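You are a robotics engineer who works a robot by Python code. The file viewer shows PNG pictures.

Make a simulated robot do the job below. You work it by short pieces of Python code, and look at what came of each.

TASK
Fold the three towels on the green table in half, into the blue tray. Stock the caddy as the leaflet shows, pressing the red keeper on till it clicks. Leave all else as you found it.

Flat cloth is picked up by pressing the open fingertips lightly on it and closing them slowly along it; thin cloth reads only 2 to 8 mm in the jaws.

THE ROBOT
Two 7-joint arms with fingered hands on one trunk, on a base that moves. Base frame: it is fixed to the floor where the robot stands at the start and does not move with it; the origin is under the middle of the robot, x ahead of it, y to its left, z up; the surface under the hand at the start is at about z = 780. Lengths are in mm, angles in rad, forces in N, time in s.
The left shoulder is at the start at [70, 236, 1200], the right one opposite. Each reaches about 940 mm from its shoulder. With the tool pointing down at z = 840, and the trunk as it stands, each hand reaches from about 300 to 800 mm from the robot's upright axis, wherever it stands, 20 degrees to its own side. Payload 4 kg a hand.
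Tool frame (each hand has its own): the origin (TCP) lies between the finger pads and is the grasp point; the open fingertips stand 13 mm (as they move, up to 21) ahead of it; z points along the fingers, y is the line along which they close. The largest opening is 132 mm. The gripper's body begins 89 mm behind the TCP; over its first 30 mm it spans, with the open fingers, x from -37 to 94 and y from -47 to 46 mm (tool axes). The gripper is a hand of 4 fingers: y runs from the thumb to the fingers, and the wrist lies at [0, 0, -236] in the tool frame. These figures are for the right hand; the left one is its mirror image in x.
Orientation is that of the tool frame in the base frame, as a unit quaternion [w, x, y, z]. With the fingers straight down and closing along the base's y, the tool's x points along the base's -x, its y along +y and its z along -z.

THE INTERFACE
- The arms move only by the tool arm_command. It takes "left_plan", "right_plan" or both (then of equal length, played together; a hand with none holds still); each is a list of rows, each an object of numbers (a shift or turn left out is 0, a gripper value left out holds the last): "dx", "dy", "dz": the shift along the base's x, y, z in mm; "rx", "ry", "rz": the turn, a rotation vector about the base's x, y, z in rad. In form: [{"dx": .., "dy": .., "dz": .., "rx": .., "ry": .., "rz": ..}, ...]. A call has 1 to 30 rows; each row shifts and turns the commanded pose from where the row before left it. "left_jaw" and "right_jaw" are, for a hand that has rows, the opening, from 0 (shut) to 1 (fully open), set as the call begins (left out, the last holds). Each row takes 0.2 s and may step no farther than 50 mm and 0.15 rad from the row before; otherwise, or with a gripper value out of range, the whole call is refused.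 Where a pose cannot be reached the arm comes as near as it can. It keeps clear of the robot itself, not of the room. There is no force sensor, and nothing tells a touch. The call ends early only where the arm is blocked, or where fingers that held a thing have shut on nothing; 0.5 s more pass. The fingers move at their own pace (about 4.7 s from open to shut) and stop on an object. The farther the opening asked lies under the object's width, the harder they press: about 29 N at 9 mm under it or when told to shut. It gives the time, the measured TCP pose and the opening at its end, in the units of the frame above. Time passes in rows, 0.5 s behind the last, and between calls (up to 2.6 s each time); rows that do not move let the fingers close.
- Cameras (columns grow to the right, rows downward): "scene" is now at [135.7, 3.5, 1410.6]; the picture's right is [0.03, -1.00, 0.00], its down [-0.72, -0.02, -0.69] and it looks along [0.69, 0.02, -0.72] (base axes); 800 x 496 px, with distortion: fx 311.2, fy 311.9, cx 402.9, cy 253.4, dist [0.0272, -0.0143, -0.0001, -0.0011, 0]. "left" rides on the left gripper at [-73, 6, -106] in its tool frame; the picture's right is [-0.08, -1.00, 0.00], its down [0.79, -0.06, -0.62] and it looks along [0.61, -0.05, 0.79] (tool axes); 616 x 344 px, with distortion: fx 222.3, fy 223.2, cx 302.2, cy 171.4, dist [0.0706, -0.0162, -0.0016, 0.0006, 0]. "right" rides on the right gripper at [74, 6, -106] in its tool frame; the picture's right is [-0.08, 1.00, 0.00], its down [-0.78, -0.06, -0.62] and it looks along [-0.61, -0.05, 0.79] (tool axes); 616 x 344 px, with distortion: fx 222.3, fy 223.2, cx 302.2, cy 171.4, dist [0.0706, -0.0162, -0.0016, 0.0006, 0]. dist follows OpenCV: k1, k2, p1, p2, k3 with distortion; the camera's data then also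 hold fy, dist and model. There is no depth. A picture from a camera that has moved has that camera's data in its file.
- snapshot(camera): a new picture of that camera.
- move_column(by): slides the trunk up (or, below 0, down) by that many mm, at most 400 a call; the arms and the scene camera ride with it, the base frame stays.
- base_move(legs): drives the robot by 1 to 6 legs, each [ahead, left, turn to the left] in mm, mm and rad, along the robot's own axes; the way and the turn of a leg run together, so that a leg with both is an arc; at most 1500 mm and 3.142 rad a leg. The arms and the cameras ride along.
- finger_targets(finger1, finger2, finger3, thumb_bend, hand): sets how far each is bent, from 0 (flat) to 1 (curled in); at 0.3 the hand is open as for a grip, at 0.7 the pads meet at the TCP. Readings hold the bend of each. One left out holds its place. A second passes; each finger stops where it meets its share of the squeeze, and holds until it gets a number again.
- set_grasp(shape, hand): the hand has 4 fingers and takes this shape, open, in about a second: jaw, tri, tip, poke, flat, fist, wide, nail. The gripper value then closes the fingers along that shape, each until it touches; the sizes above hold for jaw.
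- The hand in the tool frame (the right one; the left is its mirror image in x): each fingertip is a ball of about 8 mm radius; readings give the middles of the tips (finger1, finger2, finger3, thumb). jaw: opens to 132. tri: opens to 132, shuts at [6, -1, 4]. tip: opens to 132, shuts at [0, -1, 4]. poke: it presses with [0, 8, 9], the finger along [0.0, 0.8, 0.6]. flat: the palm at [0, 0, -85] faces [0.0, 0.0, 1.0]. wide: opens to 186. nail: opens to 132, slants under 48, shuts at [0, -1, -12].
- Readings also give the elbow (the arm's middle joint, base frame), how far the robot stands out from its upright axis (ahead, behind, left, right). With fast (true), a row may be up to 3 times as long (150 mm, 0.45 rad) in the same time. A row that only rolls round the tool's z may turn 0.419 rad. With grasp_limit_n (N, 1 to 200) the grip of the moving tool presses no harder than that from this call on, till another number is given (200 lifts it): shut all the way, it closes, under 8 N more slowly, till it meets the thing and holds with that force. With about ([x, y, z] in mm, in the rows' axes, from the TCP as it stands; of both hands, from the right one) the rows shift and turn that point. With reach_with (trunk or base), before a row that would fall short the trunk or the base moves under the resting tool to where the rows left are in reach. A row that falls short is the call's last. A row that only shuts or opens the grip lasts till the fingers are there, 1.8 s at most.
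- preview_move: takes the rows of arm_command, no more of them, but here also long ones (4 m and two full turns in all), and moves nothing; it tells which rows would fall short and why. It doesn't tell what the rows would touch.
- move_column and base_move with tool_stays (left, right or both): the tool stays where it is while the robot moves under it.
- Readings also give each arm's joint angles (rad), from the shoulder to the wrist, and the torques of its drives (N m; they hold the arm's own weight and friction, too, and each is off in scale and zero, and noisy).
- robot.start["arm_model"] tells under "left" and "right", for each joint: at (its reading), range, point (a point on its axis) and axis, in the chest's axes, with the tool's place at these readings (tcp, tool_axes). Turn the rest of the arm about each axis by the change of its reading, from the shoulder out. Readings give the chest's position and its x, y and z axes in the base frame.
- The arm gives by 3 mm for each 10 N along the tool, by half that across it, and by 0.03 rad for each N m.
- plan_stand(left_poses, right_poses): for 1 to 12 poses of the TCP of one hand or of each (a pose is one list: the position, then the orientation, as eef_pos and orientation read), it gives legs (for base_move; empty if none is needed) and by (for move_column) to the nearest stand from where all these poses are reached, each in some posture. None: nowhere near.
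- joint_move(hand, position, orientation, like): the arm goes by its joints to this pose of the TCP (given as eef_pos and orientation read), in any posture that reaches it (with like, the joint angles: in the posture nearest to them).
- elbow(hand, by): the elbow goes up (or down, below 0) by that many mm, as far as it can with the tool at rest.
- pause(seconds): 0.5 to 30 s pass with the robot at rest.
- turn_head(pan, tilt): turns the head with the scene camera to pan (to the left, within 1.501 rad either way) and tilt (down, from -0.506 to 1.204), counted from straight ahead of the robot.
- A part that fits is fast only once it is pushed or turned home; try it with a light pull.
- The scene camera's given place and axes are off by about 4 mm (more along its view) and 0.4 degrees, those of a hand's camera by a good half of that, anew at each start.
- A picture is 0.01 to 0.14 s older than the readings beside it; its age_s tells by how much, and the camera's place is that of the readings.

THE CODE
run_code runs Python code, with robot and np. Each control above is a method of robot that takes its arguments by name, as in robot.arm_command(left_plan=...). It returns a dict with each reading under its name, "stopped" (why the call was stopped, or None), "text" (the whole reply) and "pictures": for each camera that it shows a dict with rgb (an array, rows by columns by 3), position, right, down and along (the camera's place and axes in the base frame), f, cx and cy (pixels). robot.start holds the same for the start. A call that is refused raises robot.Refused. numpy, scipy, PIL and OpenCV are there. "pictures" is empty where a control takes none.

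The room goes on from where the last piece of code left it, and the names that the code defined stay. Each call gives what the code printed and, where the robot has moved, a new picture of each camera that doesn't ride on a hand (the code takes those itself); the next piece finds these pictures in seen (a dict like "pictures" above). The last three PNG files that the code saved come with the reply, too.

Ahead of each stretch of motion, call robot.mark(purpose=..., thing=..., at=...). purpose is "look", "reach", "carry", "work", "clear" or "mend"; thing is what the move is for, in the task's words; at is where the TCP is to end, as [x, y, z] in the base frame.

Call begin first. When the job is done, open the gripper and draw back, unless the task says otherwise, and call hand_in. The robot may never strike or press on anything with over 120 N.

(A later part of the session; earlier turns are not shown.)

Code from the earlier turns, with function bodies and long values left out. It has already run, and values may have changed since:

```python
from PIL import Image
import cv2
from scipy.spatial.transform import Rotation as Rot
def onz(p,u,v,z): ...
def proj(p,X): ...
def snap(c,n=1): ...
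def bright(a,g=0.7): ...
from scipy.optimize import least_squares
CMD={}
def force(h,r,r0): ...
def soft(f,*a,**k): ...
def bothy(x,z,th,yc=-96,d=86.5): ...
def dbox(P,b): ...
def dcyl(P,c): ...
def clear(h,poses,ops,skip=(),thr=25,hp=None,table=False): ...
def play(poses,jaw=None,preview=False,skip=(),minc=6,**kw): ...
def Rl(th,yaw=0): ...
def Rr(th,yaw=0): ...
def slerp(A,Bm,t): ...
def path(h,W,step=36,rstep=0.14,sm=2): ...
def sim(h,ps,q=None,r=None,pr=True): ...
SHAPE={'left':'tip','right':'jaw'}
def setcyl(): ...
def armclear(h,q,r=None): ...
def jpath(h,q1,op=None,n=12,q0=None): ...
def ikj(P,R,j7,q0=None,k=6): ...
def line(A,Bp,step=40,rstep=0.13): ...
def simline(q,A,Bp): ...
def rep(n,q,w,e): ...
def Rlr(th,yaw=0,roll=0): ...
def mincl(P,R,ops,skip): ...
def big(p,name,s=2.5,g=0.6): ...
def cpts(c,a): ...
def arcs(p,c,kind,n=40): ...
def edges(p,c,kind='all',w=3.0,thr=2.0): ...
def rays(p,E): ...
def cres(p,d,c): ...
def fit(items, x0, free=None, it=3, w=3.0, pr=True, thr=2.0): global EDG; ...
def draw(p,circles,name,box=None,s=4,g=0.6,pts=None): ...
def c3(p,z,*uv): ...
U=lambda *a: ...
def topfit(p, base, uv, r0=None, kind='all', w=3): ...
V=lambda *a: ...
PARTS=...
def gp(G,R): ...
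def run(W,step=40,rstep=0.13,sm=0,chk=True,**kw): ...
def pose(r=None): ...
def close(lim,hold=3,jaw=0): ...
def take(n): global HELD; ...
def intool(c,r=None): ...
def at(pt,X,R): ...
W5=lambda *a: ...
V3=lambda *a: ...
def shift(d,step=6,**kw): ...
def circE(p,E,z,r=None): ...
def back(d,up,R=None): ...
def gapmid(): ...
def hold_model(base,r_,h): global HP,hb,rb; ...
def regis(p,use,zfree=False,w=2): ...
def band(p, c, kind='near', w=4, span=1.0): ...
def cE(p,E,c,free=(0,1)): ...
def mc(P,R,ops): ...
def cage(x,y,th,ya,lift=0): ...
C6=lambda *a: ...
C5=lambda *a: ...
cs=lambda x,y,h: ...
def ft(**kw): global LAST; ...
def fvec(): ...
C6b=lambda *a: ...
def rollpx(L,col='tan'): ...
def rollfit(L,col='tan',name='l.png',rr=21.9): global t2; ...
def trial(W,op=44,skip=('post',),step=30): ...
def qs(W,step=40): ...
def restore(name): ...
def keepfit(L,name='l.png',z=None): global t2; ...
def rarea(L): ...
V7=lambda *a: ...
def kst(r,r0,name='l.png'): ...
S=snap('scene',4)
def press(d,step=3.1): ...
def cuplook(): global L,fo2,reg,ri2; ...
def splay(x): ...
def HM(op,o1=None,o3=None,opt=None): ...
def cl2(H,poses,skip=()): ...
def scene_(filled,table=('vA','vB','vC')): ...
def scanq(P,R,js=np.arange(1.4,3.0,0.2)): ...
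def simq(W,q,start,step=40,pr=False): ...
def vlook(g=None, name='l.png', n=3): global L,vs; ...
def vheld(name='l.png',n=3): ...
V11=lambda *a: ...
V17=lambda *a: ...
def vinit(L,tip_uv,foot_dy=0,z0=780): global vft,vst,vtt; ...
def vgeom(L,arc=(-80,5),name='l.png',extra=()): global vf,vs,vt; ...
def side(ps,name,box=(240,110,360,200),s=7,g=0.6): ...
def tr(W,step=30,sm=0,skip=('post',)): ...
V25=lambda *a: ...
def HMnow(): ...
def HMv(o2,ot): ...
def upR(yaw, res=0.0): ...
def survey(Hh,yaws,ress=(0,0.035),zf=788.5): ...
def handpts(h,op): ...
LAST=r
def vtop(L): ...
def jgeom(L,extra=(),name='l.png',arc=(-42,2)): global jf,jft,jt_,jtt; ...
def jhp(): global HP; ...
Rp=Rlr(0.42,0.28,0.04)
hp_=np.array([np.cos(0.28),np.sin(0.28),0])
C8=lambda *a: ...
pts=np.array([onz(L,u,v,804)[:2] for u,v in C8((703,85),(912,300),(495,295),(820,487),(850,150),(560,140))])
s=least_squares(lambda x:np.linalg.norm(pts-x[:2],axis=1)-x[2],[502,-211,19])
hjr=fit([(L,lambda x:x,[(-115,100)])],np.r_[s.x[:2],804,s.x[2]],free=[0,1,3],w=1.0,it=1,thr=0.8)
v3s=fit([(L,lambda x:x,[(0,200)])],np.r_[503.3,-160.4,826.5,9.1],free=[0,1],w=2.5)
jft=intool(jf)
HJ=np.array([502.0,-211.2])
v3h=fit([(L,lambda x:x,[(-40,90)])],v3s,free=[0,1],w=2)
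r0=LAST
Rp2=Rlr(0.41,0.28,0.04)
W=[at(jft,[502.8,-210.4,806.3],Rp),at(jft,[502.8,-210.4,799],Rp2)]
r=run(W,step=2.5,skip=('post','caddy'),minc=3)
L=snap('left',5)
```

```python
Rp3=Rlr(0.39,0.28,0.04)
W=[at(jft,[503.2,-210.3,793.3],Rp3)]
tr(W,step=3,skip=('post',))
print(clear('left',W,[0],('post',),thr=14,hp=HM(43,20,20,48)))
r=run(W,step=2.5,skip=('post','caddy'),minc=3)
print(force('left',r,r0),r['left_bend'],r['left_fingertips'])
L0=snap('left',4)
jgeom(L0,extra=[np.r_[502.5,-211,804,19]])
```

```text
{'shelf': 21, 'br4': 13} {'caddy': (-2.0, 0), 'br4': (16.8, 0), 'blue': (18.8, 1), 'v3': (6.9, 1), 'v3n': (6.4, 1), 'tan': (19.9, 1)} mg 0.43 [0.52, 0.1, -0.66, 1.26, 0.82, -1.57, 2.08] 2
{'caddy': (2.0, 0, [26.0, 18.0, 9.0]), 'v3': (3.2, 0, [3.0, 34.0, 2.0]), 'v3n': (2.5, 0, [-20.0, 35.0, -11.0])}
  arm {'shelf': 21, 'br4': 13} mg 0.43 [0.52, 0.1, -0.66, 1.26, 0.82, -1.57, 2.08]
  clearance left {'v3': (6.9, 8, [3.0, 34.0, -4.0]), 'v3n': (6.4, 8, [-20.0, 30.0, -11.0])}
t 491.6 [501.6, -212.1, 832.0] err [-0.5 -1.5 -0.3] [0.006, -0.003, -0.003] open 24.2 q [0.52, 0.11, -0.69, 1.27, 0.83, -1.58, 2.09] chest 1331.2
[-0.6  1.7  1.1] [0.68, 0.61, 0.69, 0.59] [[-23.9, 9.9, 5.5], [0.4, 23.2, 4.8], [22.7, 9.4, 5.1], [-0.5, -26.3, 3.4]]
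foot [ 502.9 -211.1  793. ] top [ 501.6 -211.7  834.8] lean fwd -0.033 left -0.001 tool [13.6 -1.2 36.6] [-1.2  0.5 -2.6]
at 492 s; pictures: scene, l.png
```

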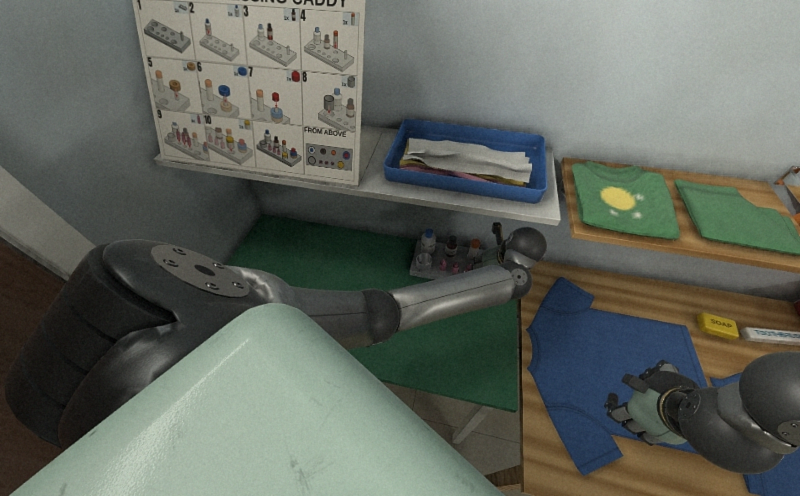

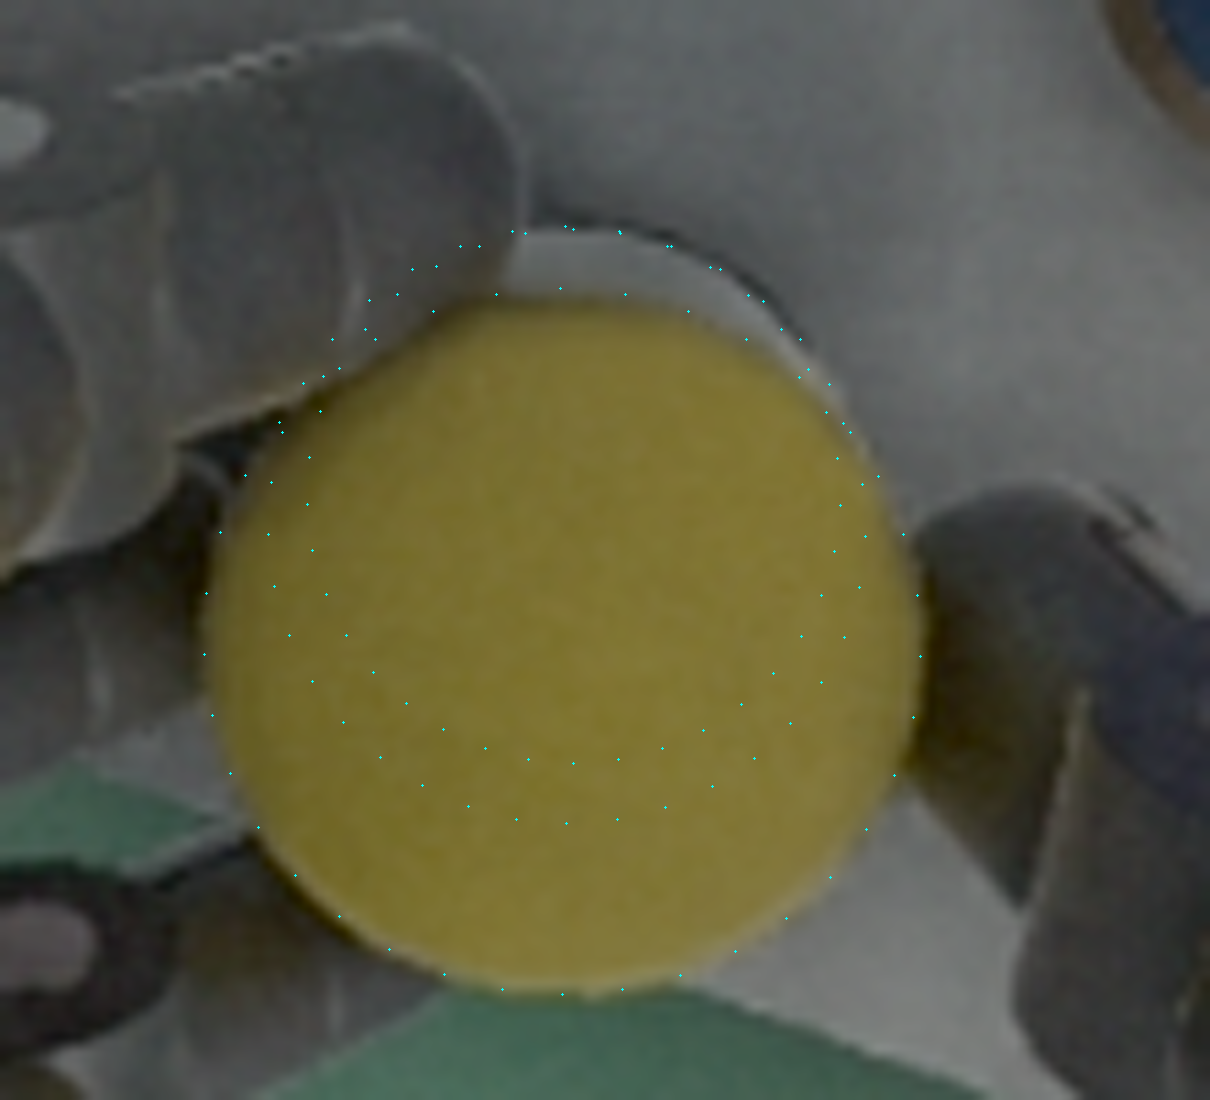

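```python
robot.mark(purpose='clear',thing='yellow-lid jar',at=[400,-230,860])
r=ft(finger1=0.645,finger2=0.575,finger3=0.64,thumb_bend=0.555)
L=snap('left',4)
jt4=fit([(L,lambda x:x,[(-90,10),(170,260)])],np.r_[502.6,-211,828.6,18.5],free=[0,1,2],w=3)
side([L0,L],'l.png',box=(230,90,370,210),s=6)
```

```text
t 492.7 open 42.5 [0.64, 0.57, 0.64, 0.54] [[-22.7, 17.8, 5.6], [-0.9, 29.5, 5.3], [23.4, 17.3, 4.8], [0.3, -34.7, 3.1]] None
[504.3, -211.1, 830.7, 18.5] n 21 med 0.13
at 493 s; pictures: scene, l.png
```

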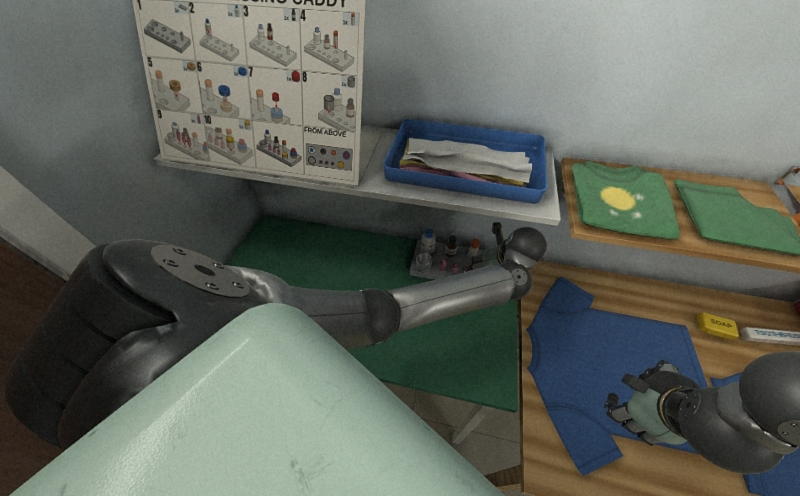

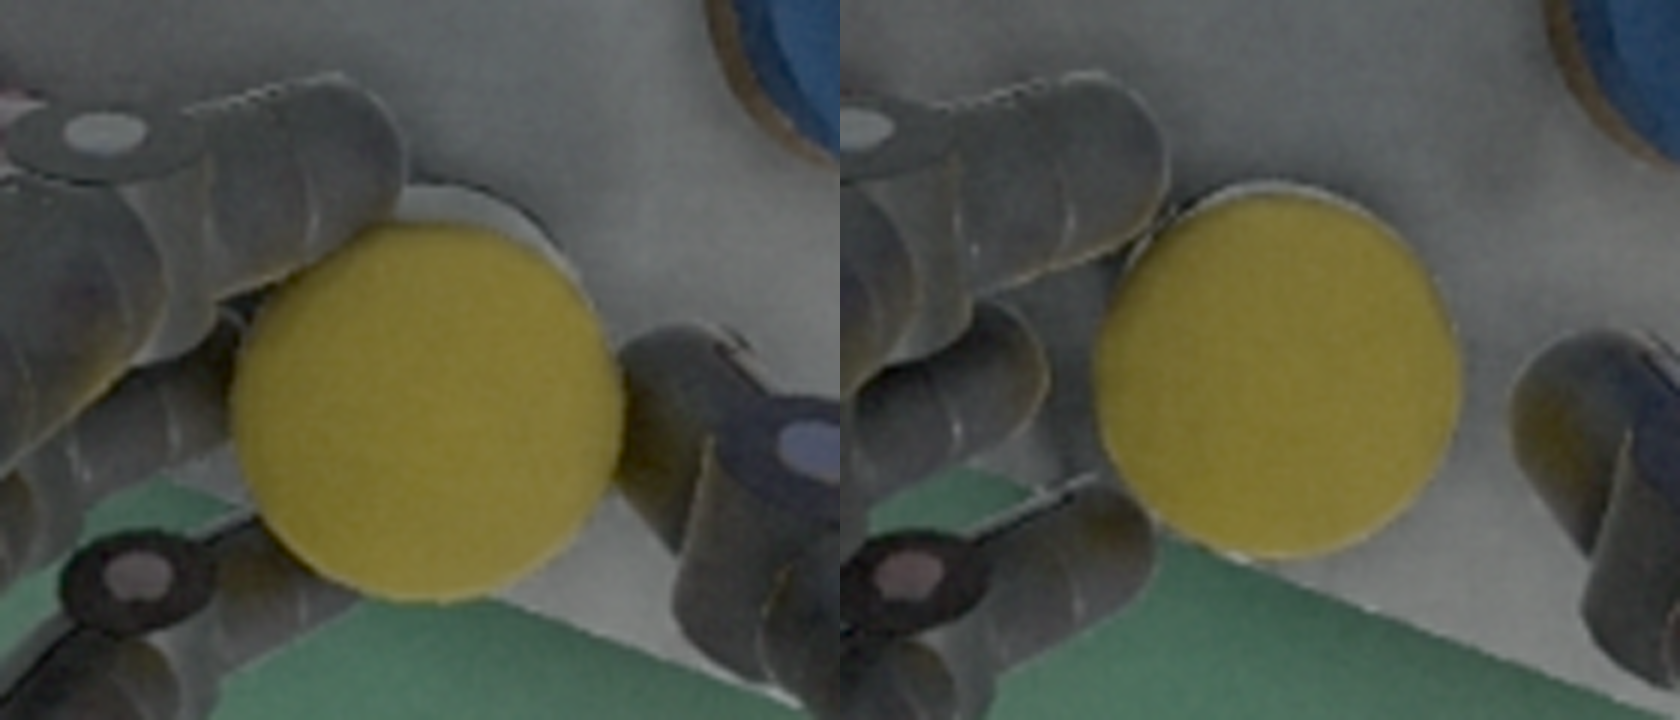

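```python
jt4=fit([(L,lambda x:x,[(-100,-45),(75,100),(165,260)])],np.r_[503.3,-211,828,18.5],free=[0,1,2],w=1.5)
jt5=fit([(L0,lambda x:x,[(-100,-45),(165,260)])],np.r_[501.6,-211.7,834.8,18.5],free=[0,1,2],w=1.5)
HP=[];PARTS['jar']=(503,-211,18.5,41.6,787);setcyl()
HCUR=HM(43,19,19,49)
P,R=pose();lp=np.array([-hp_[1],hp_[0],0])
W=[(P+[0,0,8]-hp_*1,Rlr(0.40,0.28,0.04)),(P+[0,0,14]-hp_*16,Rlr(0.42,0.28,0.04)),(P+[0,0,19]-hp_*50,Rlr(0.47,0.26,0.03)),(np.array([410,-190,868.]),Rlr(0.6,0.15,0.0)),(np.array([385,-150,885.]),Rlr(0.7,0.05,0.0))]
tr(W,step=30)
```

```text
[503.3, -212.1, 826.3, 18.5] n 19 med 0.12
[502.0, -211.4, 836.4, 18.5] n 16 med 0.11
{'shelf': 13, 'shelf2': 18, 'br4': 9} {'caddy': (6.0, 0), 'br4': (13.1, 1), 'tan': (18.5, 0), 'blue': (16.8, 0), 'v3': (5.4, 0), 'v3n': (6.4, 0), 'jar': (2.0, 0), 'shelf': (17.1, 5)} mg 0.27 [0.81, 0.66, -1.71, 2.0, 0.99, -1.72, 2.65] 8
at 493 s; pictures: none, as the robot has not moved
```

```python
r=run(W[:3],step=25,skip=('post',),minc=1)
LA=snap('left',4);big(LA,'l0.png',2.5)
SHAPE['left']='jaw'
W2=[(np.array([410,-185,868.]),Rlr(0.6,0.1,0.0)),(np.array([372,-120,900.]),Rlr(0.75,-0.12,0.0))]
print(trial(W2,op=132),trial(W2,op=44))
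print(robot.preview_move(left_plan=[dict(dx=float(W2[1][0][0]-CMD['left'][0][0]),dy=float(W2[1][0][1]-CMD['left'][0][1]),dz=float(W2[1][0][2]-CMD['left'][0][2]),**dict(zip(('rx','ry','rz'),map(float,Rot.from_matrix(W2[1][1]@CMD['left'][1].T).as_rotvec()))))])['text'][:600])
```

```text
arm {'shelf': 13, 'shelf2': 18, 'br4': 9} mg 0.31 [0.55, 0.22, -0.98, 1.44, 0.95, -1.69, 2.21]
  clearance left {'caddy': (4.7, 0, [26.0, 17.0, 9.0]), 'v3': (4.5, 0, [3.0, 34.0, 2.0]), 'v3n': (5.2, 0, [-20.0, 35.0, -11.0]), 'jar': (2.0, 0, [26.0, 17.0, 9.0]), 'br4': (13.1, 2, [0.0, 0.0, -236.0])}
t 494.1 [453.3, -226.7, 851.0] err [-0.3 -0.8 -0.4] [0.005, 0.001, -0.0] open 42.5 q [0.56, 0.23, -1.01, 1.44, 0.96, -1.71, 2.22] chest 1331.2
({}, {}, np.float64(0.27), [0.91, 0.82, -1.91, 2.18, 0.92, -1.57, 2.73]) ({}, {}, np.float64(0.27), [0.91, 0.82, -1.91, 2.18, 0.92, -1.57, 2.73])
every row is in reach
left fingertips at the last pose, as now bent (base frame): [[394.0, -105.0, 912.0], [379.0, -92.0, 896.0], [361.0, -101.0, 881.0], [370.0, -156.0, 898.0]]
at 494 s; pictures: scene, l0.png
```

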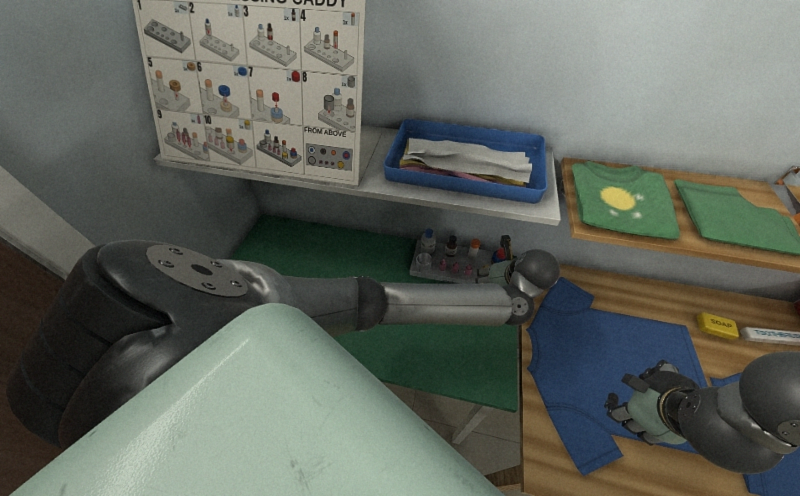

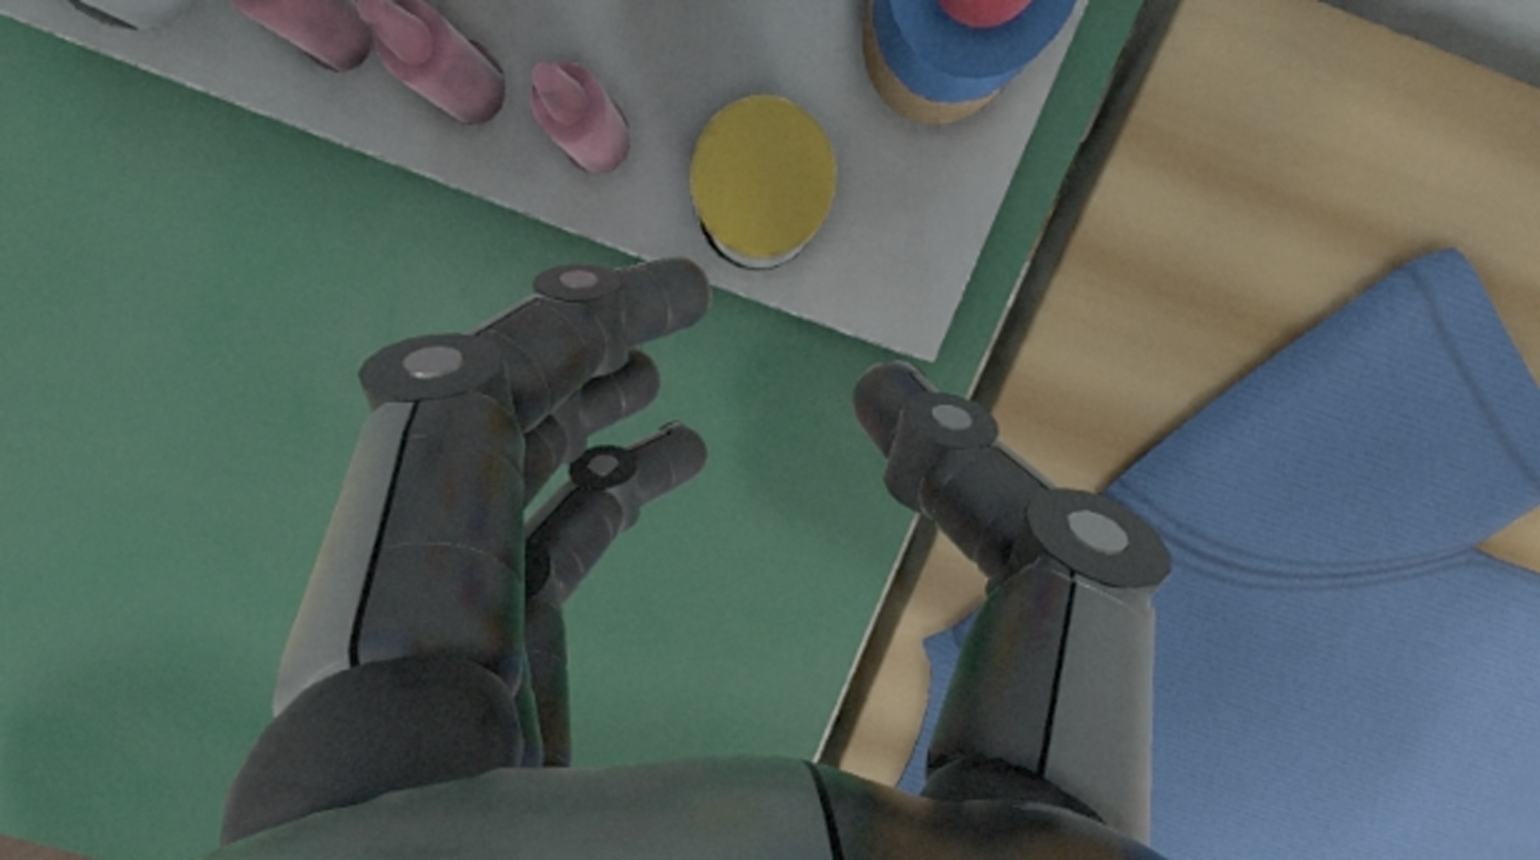

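```python
W2=[(np.array([415,-190,870.]),Rlr(0.62,0.1,0.0)),(np.array([380,-120,905.]),Rlr(0.98,-0.15,0.0))]
print(trial(W2,op=132))
robot.mark(purpose='clear',thing='caddy',at=[380,-120,905])
r=run(W2,step=40,sm=1,jaw=1.0,skip=('post',),minc=8)
L=snap('left',5);big(L,'l.png',2.5)
S=snap('scene',6)
Image.fromarray(cv2.resize(bright(S['rgb'],0.6)[0:320,130:580],None,fx=3.5,fy=3.5,interpolation=cv2.INTER_CUBIC)).save('s.png')
```

```text
({'leaflet': -2}, {}, np.float64(0.03), [1.34, 0.58, -2.54, 2.1, 1.15, -1.61, 2.97])
  sim err 24.6985017769693 [ 380. -120.  905.]
  arm {'leaflet': -2} mg 0.03 [1.34, 0.58, -2.54, 2.1, 1.15, -1.61, 2.97]
Traceback (most recent call last):
  File "code309", line 4, in <module>
    r=run(W2,step=40,sm=1,jaw=1.0,skip=('post',),minc=8)
  File "code112", line 13, in run
    if ac and min(ac.values())<8 and chk and not kw.get('preview'): raise ValueError('arm too close')
                                                                    ^^^^^^^^^^^^^^^^^^^^^^^^^^^^^^^^^
ValueError: arm too close
at 494 s; pictures: none, as the robot has not moved
```

```python
W2=[(np.array([420,-180,866.]),Rlr(0.56,0.2,0.0)),(np.array([390,-70,885.]),Rlr(0.62,0.05,0.0)),(np.array([375,30,895.]),Rlr(0.66,-0.1,0.0))]
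print(trial(W2,op=132));qs(W2,step=60)
```

```text
({}, {}, np.float64(0.17), [-0.52, 0.2, 0.0, 2.35, 0.4, -1.21, 1.68])
[ 420. -180.  866.] [0.58, 0.46, -1.26, 1.74, 1.05, -1.75, 2.34] 0.0 [ 245.  119. 1066.] {}
[ 405. -125.  876.] [0.55, 0.66, -1.33, 1.95, 1.08, -1.71, 2.34] 0.2 [ 249.  184. 1085.] {}
[390. -70. 885.] [0.47, 0.84, -1.36, 2.13, 1.12, -1.61, 2.3] 0.0 [ 239.  245. 1108.] {}
[382. -20. 890.] [0.1, 0.85, -1.01, 2.23, 1.31, -1.43, 1.87] 0.1 [ 171.  286. 1085.] {}
[375.  30. 895.] [-0.52, 0.22, -0.0, 2.35, 0.4, -1.21, 1.7] 0.2 [ -70.  223. 1022.] {}
at 494 s; pictures: none, as the robot has not moved
```

```python
W2=[(np.array([425,-170,864.]),Rlr(0.55,0.28,0.0)),(np.array([405,-40,878.]),Rlr(0.58,0.3,0.0)),(np.array([395,80,885.]),Rlr(0.6,0.3,0.0))]
t_=trial(W2,op=132);print(t_);qs(W2,step=60)
```

```text
({}, {}, np.float64(0.03), [-0.04, 0.93, -0.81, 2.21, 1.44, -1.54, 1.94])
[ 439. -198.  858.] [0.56, 0.34, -1.11, 1.58, 1.02, -1.74, 2.29] 0.0 [ 232.   83. 1054.] {}
[ 425. -170.  864.] [0.59, 0.46, -1.25, 1.71, 1.06, -1.78, 2.39] 0.0 [ 248.  118. 1069.] {}
[ 418. -127.  869.] [0.58, 0.59, -1.3, 1.84, 1.09, -1.79, 2.42] 0.0 [ 253.  160. 1081.] {}
[412. -83. 873.] [0.55, 0.71, -1.32, 1.95, 1.11, -1.78, 2.44] 0.1 [ 252.  201. 1095.] {}
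[405. -40. 878.] [0.51, 0.83, -1.33, 2.05, 1.15, -1.75, 2.44] 0.1 [ 246.  239. 1111.] {}
[402.   0. 880.] [0.42, 0.92, -1.28, 2.12, 1.24, -1.7, 2.36] 0.2 [ 232.  271. 1121.] {}
[398.  40. 883.] [0.29, 0.98, -1.19, 2.17, 1.38, -1.64, 2.19] 0.0 [ 211.  297. 1126.] {}
[395.  80. 885.] [-0.04, 0.93, -0.8, 2.21, 1.44, -1.54, 1.94] 0.1 [ 153.  319. 1104.] {}
at 494 s; pictures: none, as the robot has not moved
```

```python
W2=[(np.array([415,-205,868.]),Rlr(0.58,0.16,0.0)),(np.array([370,-170,890.]),Rlr(0.66,0.0,0.0))]
t_=trial(W2,op=132);print(t_);qs(W2,step=60)
robot.mark(purpose='clear',thing='caddy',at=[370,-170,890])
r=run(W2,step=30,sm=1,jaw=1.0,skip=('post',),minc=8)
L=snap('left',5);big(L,'l.png',2.5)
S=snap('scene',6)
Image.fromarray(cv2.resize(bright(S['rgb'],0.6)[0:320,130:580],None,fx=3.5,fy=3.5,interpolation=cv2.INTER_CUBIC)).save('s.png')
```

```text
({}, {}, np.float64(0.26), [0.77, 0.63, -1.65, 2.01, 0.98, -1.73, 2.58])
[ 434. -215.  860.] [0.57, 0.32, -1.13, 1.58, 1.0, -1.72, 2.27] 0.0 [ 230.   75. 1053.] {}
[ 415. -205.  868.] [0.61, 0.42, -1.3, 1.71, 1.03, -1.74, 2.36] 0.1 [ 248.  101. 1067.] {}
[ 392. -188.  879.] [0.68, 0.53, -1.47, 1.86, 1.03, -1.74, 2.45] 0.1 [ 267.  130. 1088.] {}
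[ 370. -170.  890.] [0.78, 0.63, -1.66, 2.01, 0.99, -1.74, 2.58] 0.1 [ 288.  153. 1116.] {}
t 495.6 [370.7, -170.3, 889.8] err [ 0.7 -0.3 -0.2] [-0.005, 0.0, 0.002] open 114.3 q [0.78, 0.63, -1.66, 2.02, 0.96, -1.74, 2.62] chest 1331.0
at 496 s; pictures: scene, l.png, s.png
```

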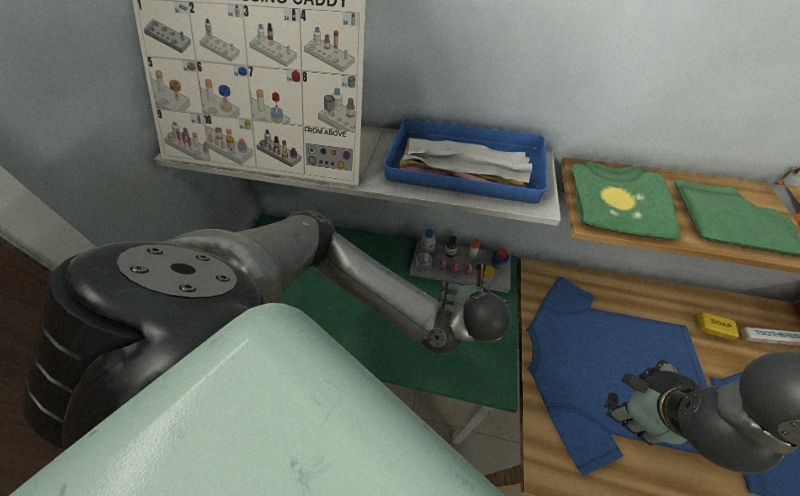

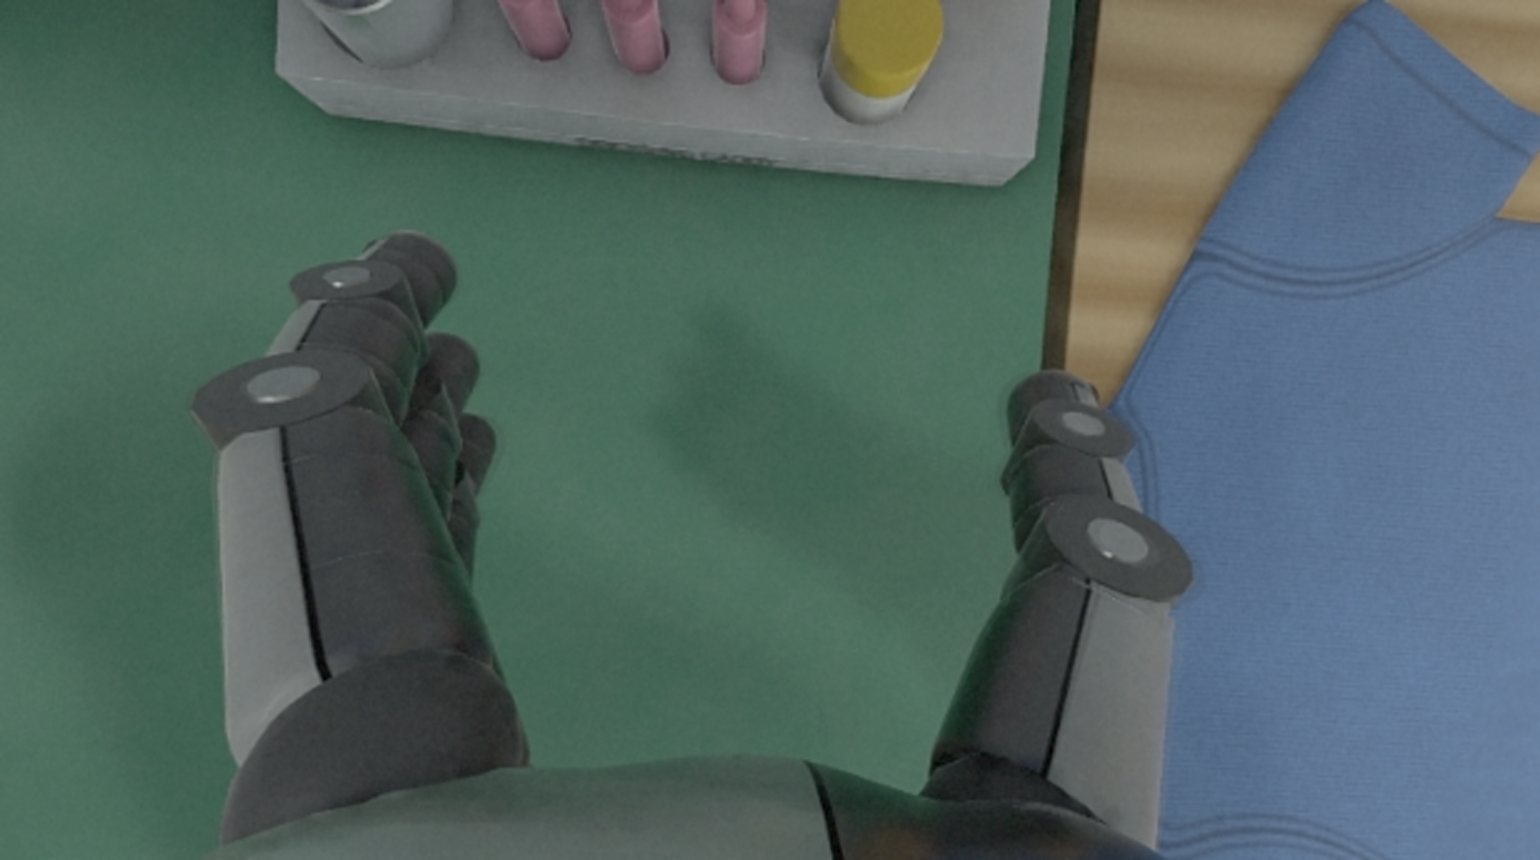

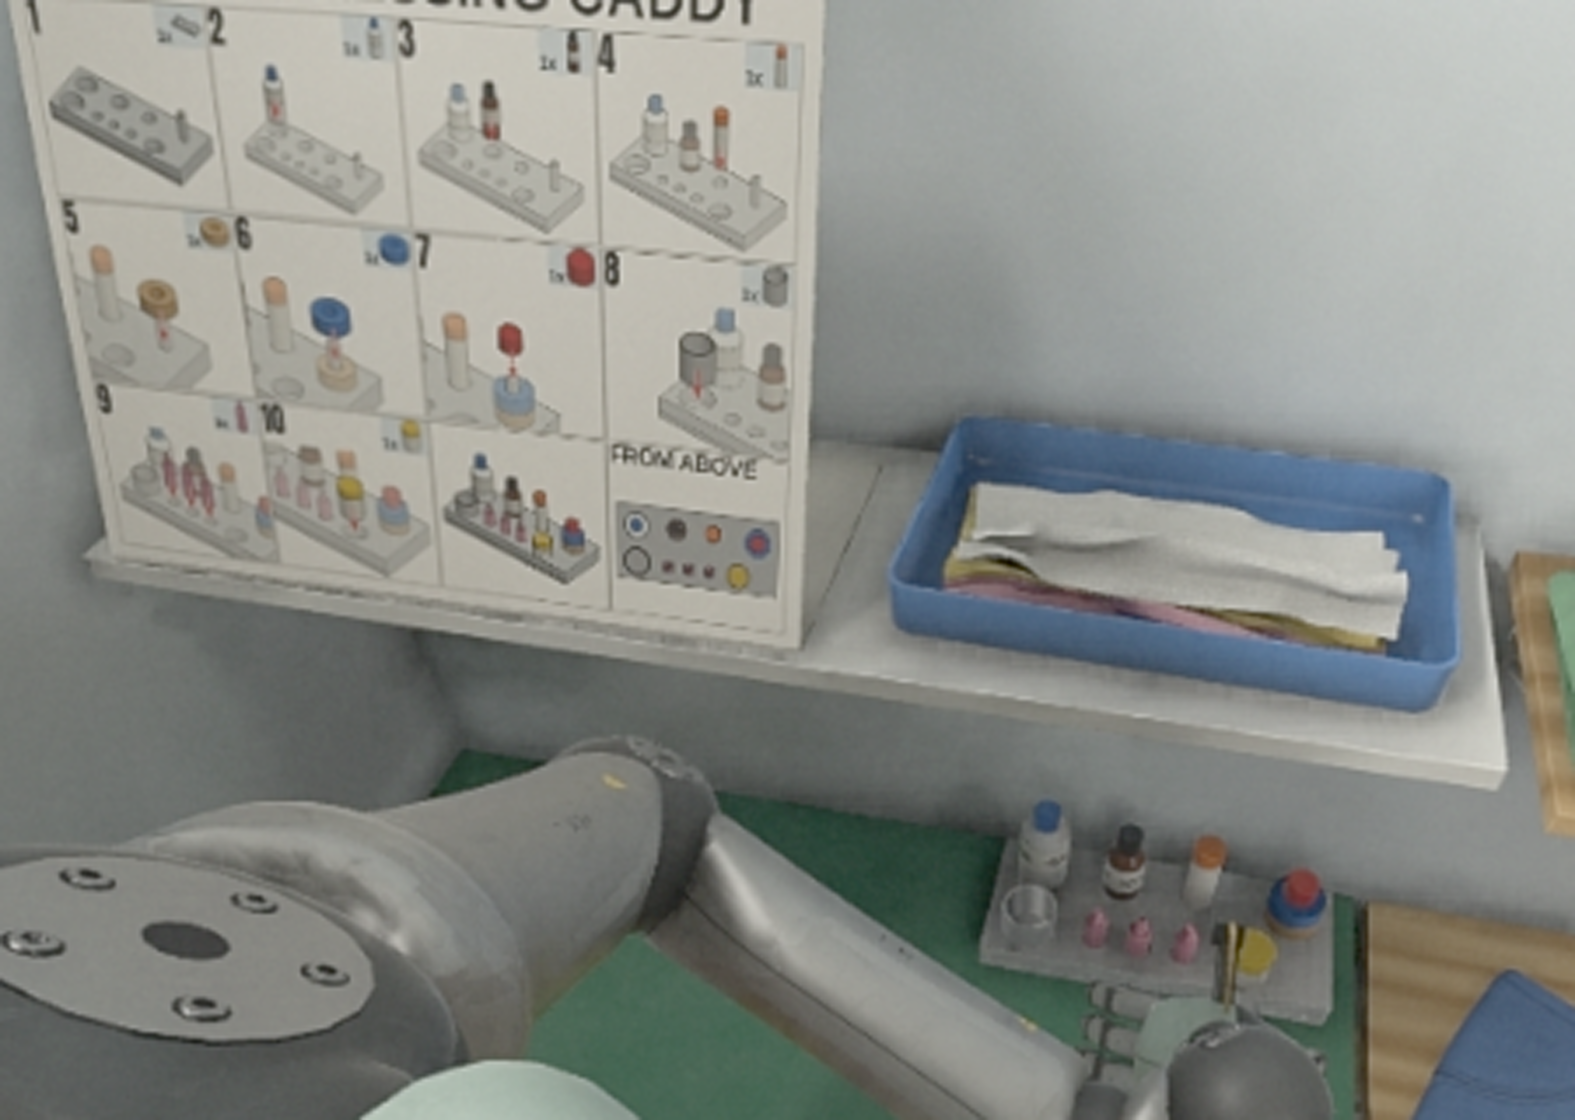

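```python
S0=robot.start['pictures']['scene']
def ortho(p,z,x0=150,x1=650,y0=-1100,y1=560,s=0.9):
    xs=np.arange(x1,x0,-1/s);ys=np.arange(y1,y0,-1/s)
    X,Y=np.meshgrid(xs,ys,indexing='ij');W=np.c_[X.ravel(),Y.ravel(),np.full(X.size,z)]
    uv=np.array(proj(p,W)).reshape(len(xs),len(ys),2).astype(np.float32)
    return cv2.remap(bright(p['rgb'],0.7),uv[...,0],uv[...,1],cv2.INTER_CUBIC)
try:
    Image.fromarray(np.vstack([ortho(S0,780),ortho(S,780)])).save('a.png')
    Image.fromarray(np.vstack([ortho(S0,1140,x0=350),ortho(S,1140,x0=350)])).save('b.png')
except Exception as e: print(e)
big(S0,'c.png',1.8,0.7)
```

```text
at 496 s; pictures: a.png, b.png, c.png
```

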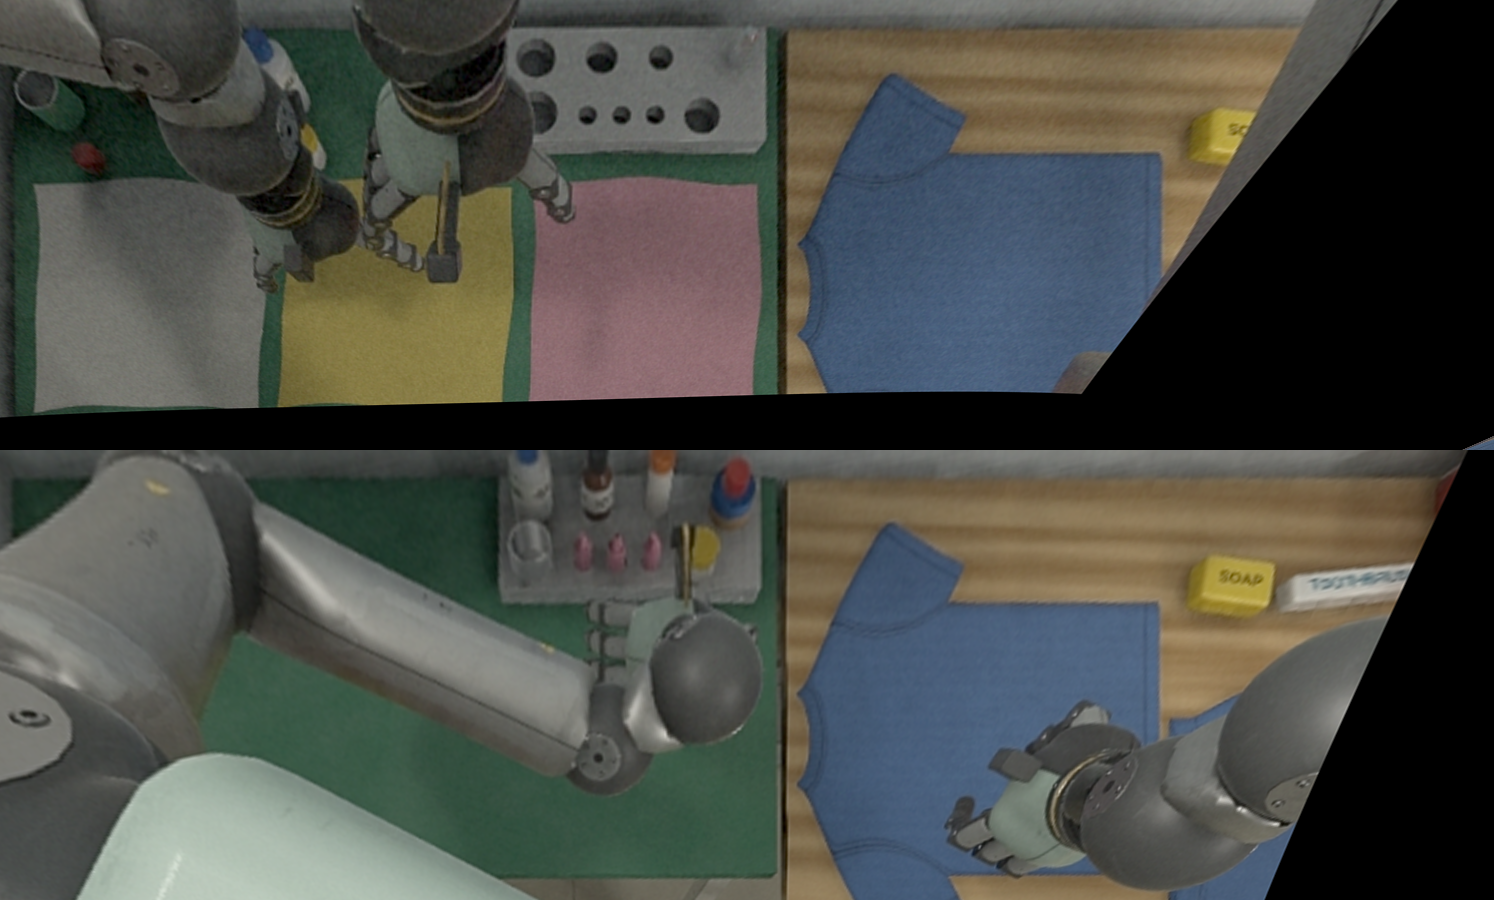

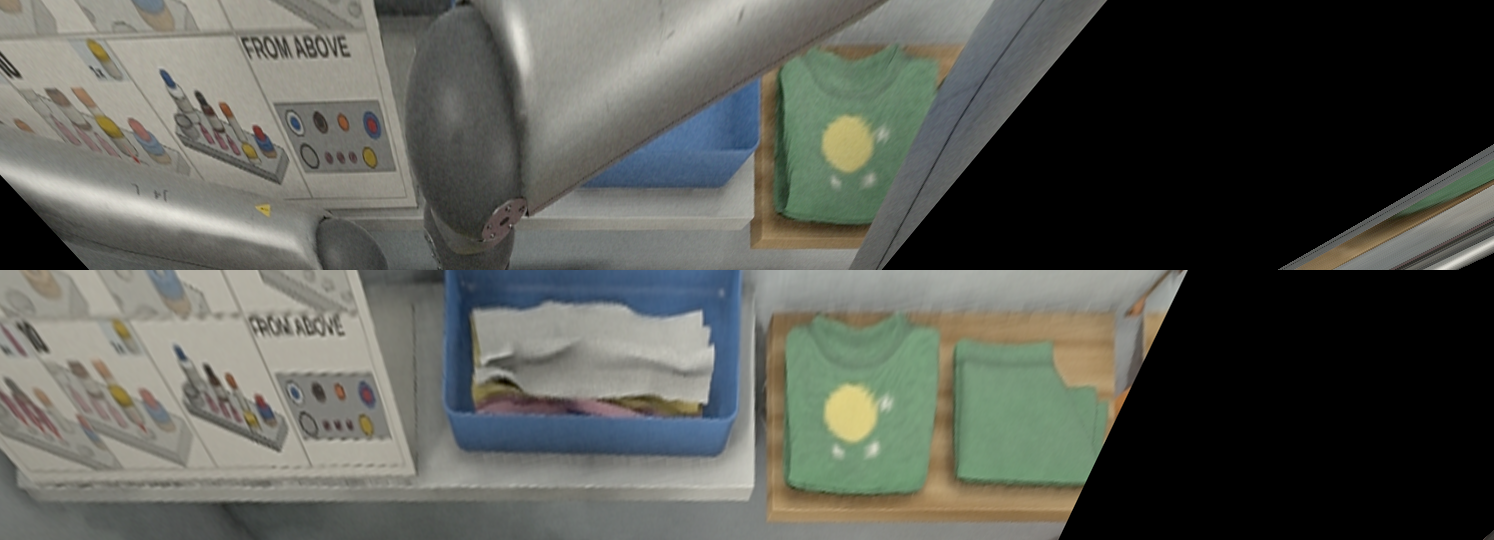

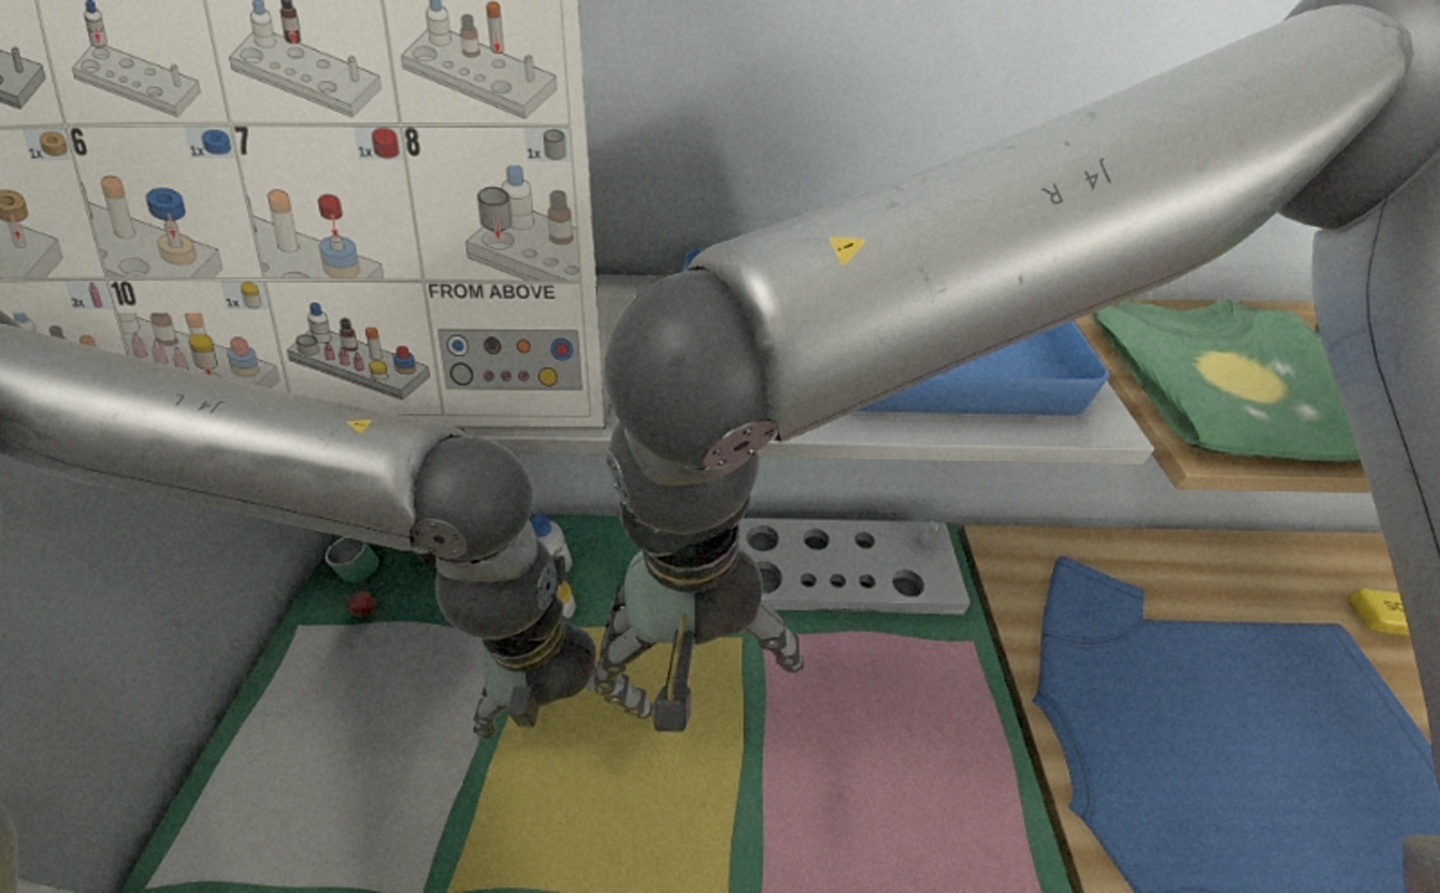

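Request:
hand_in()

```text
Handed in.
```

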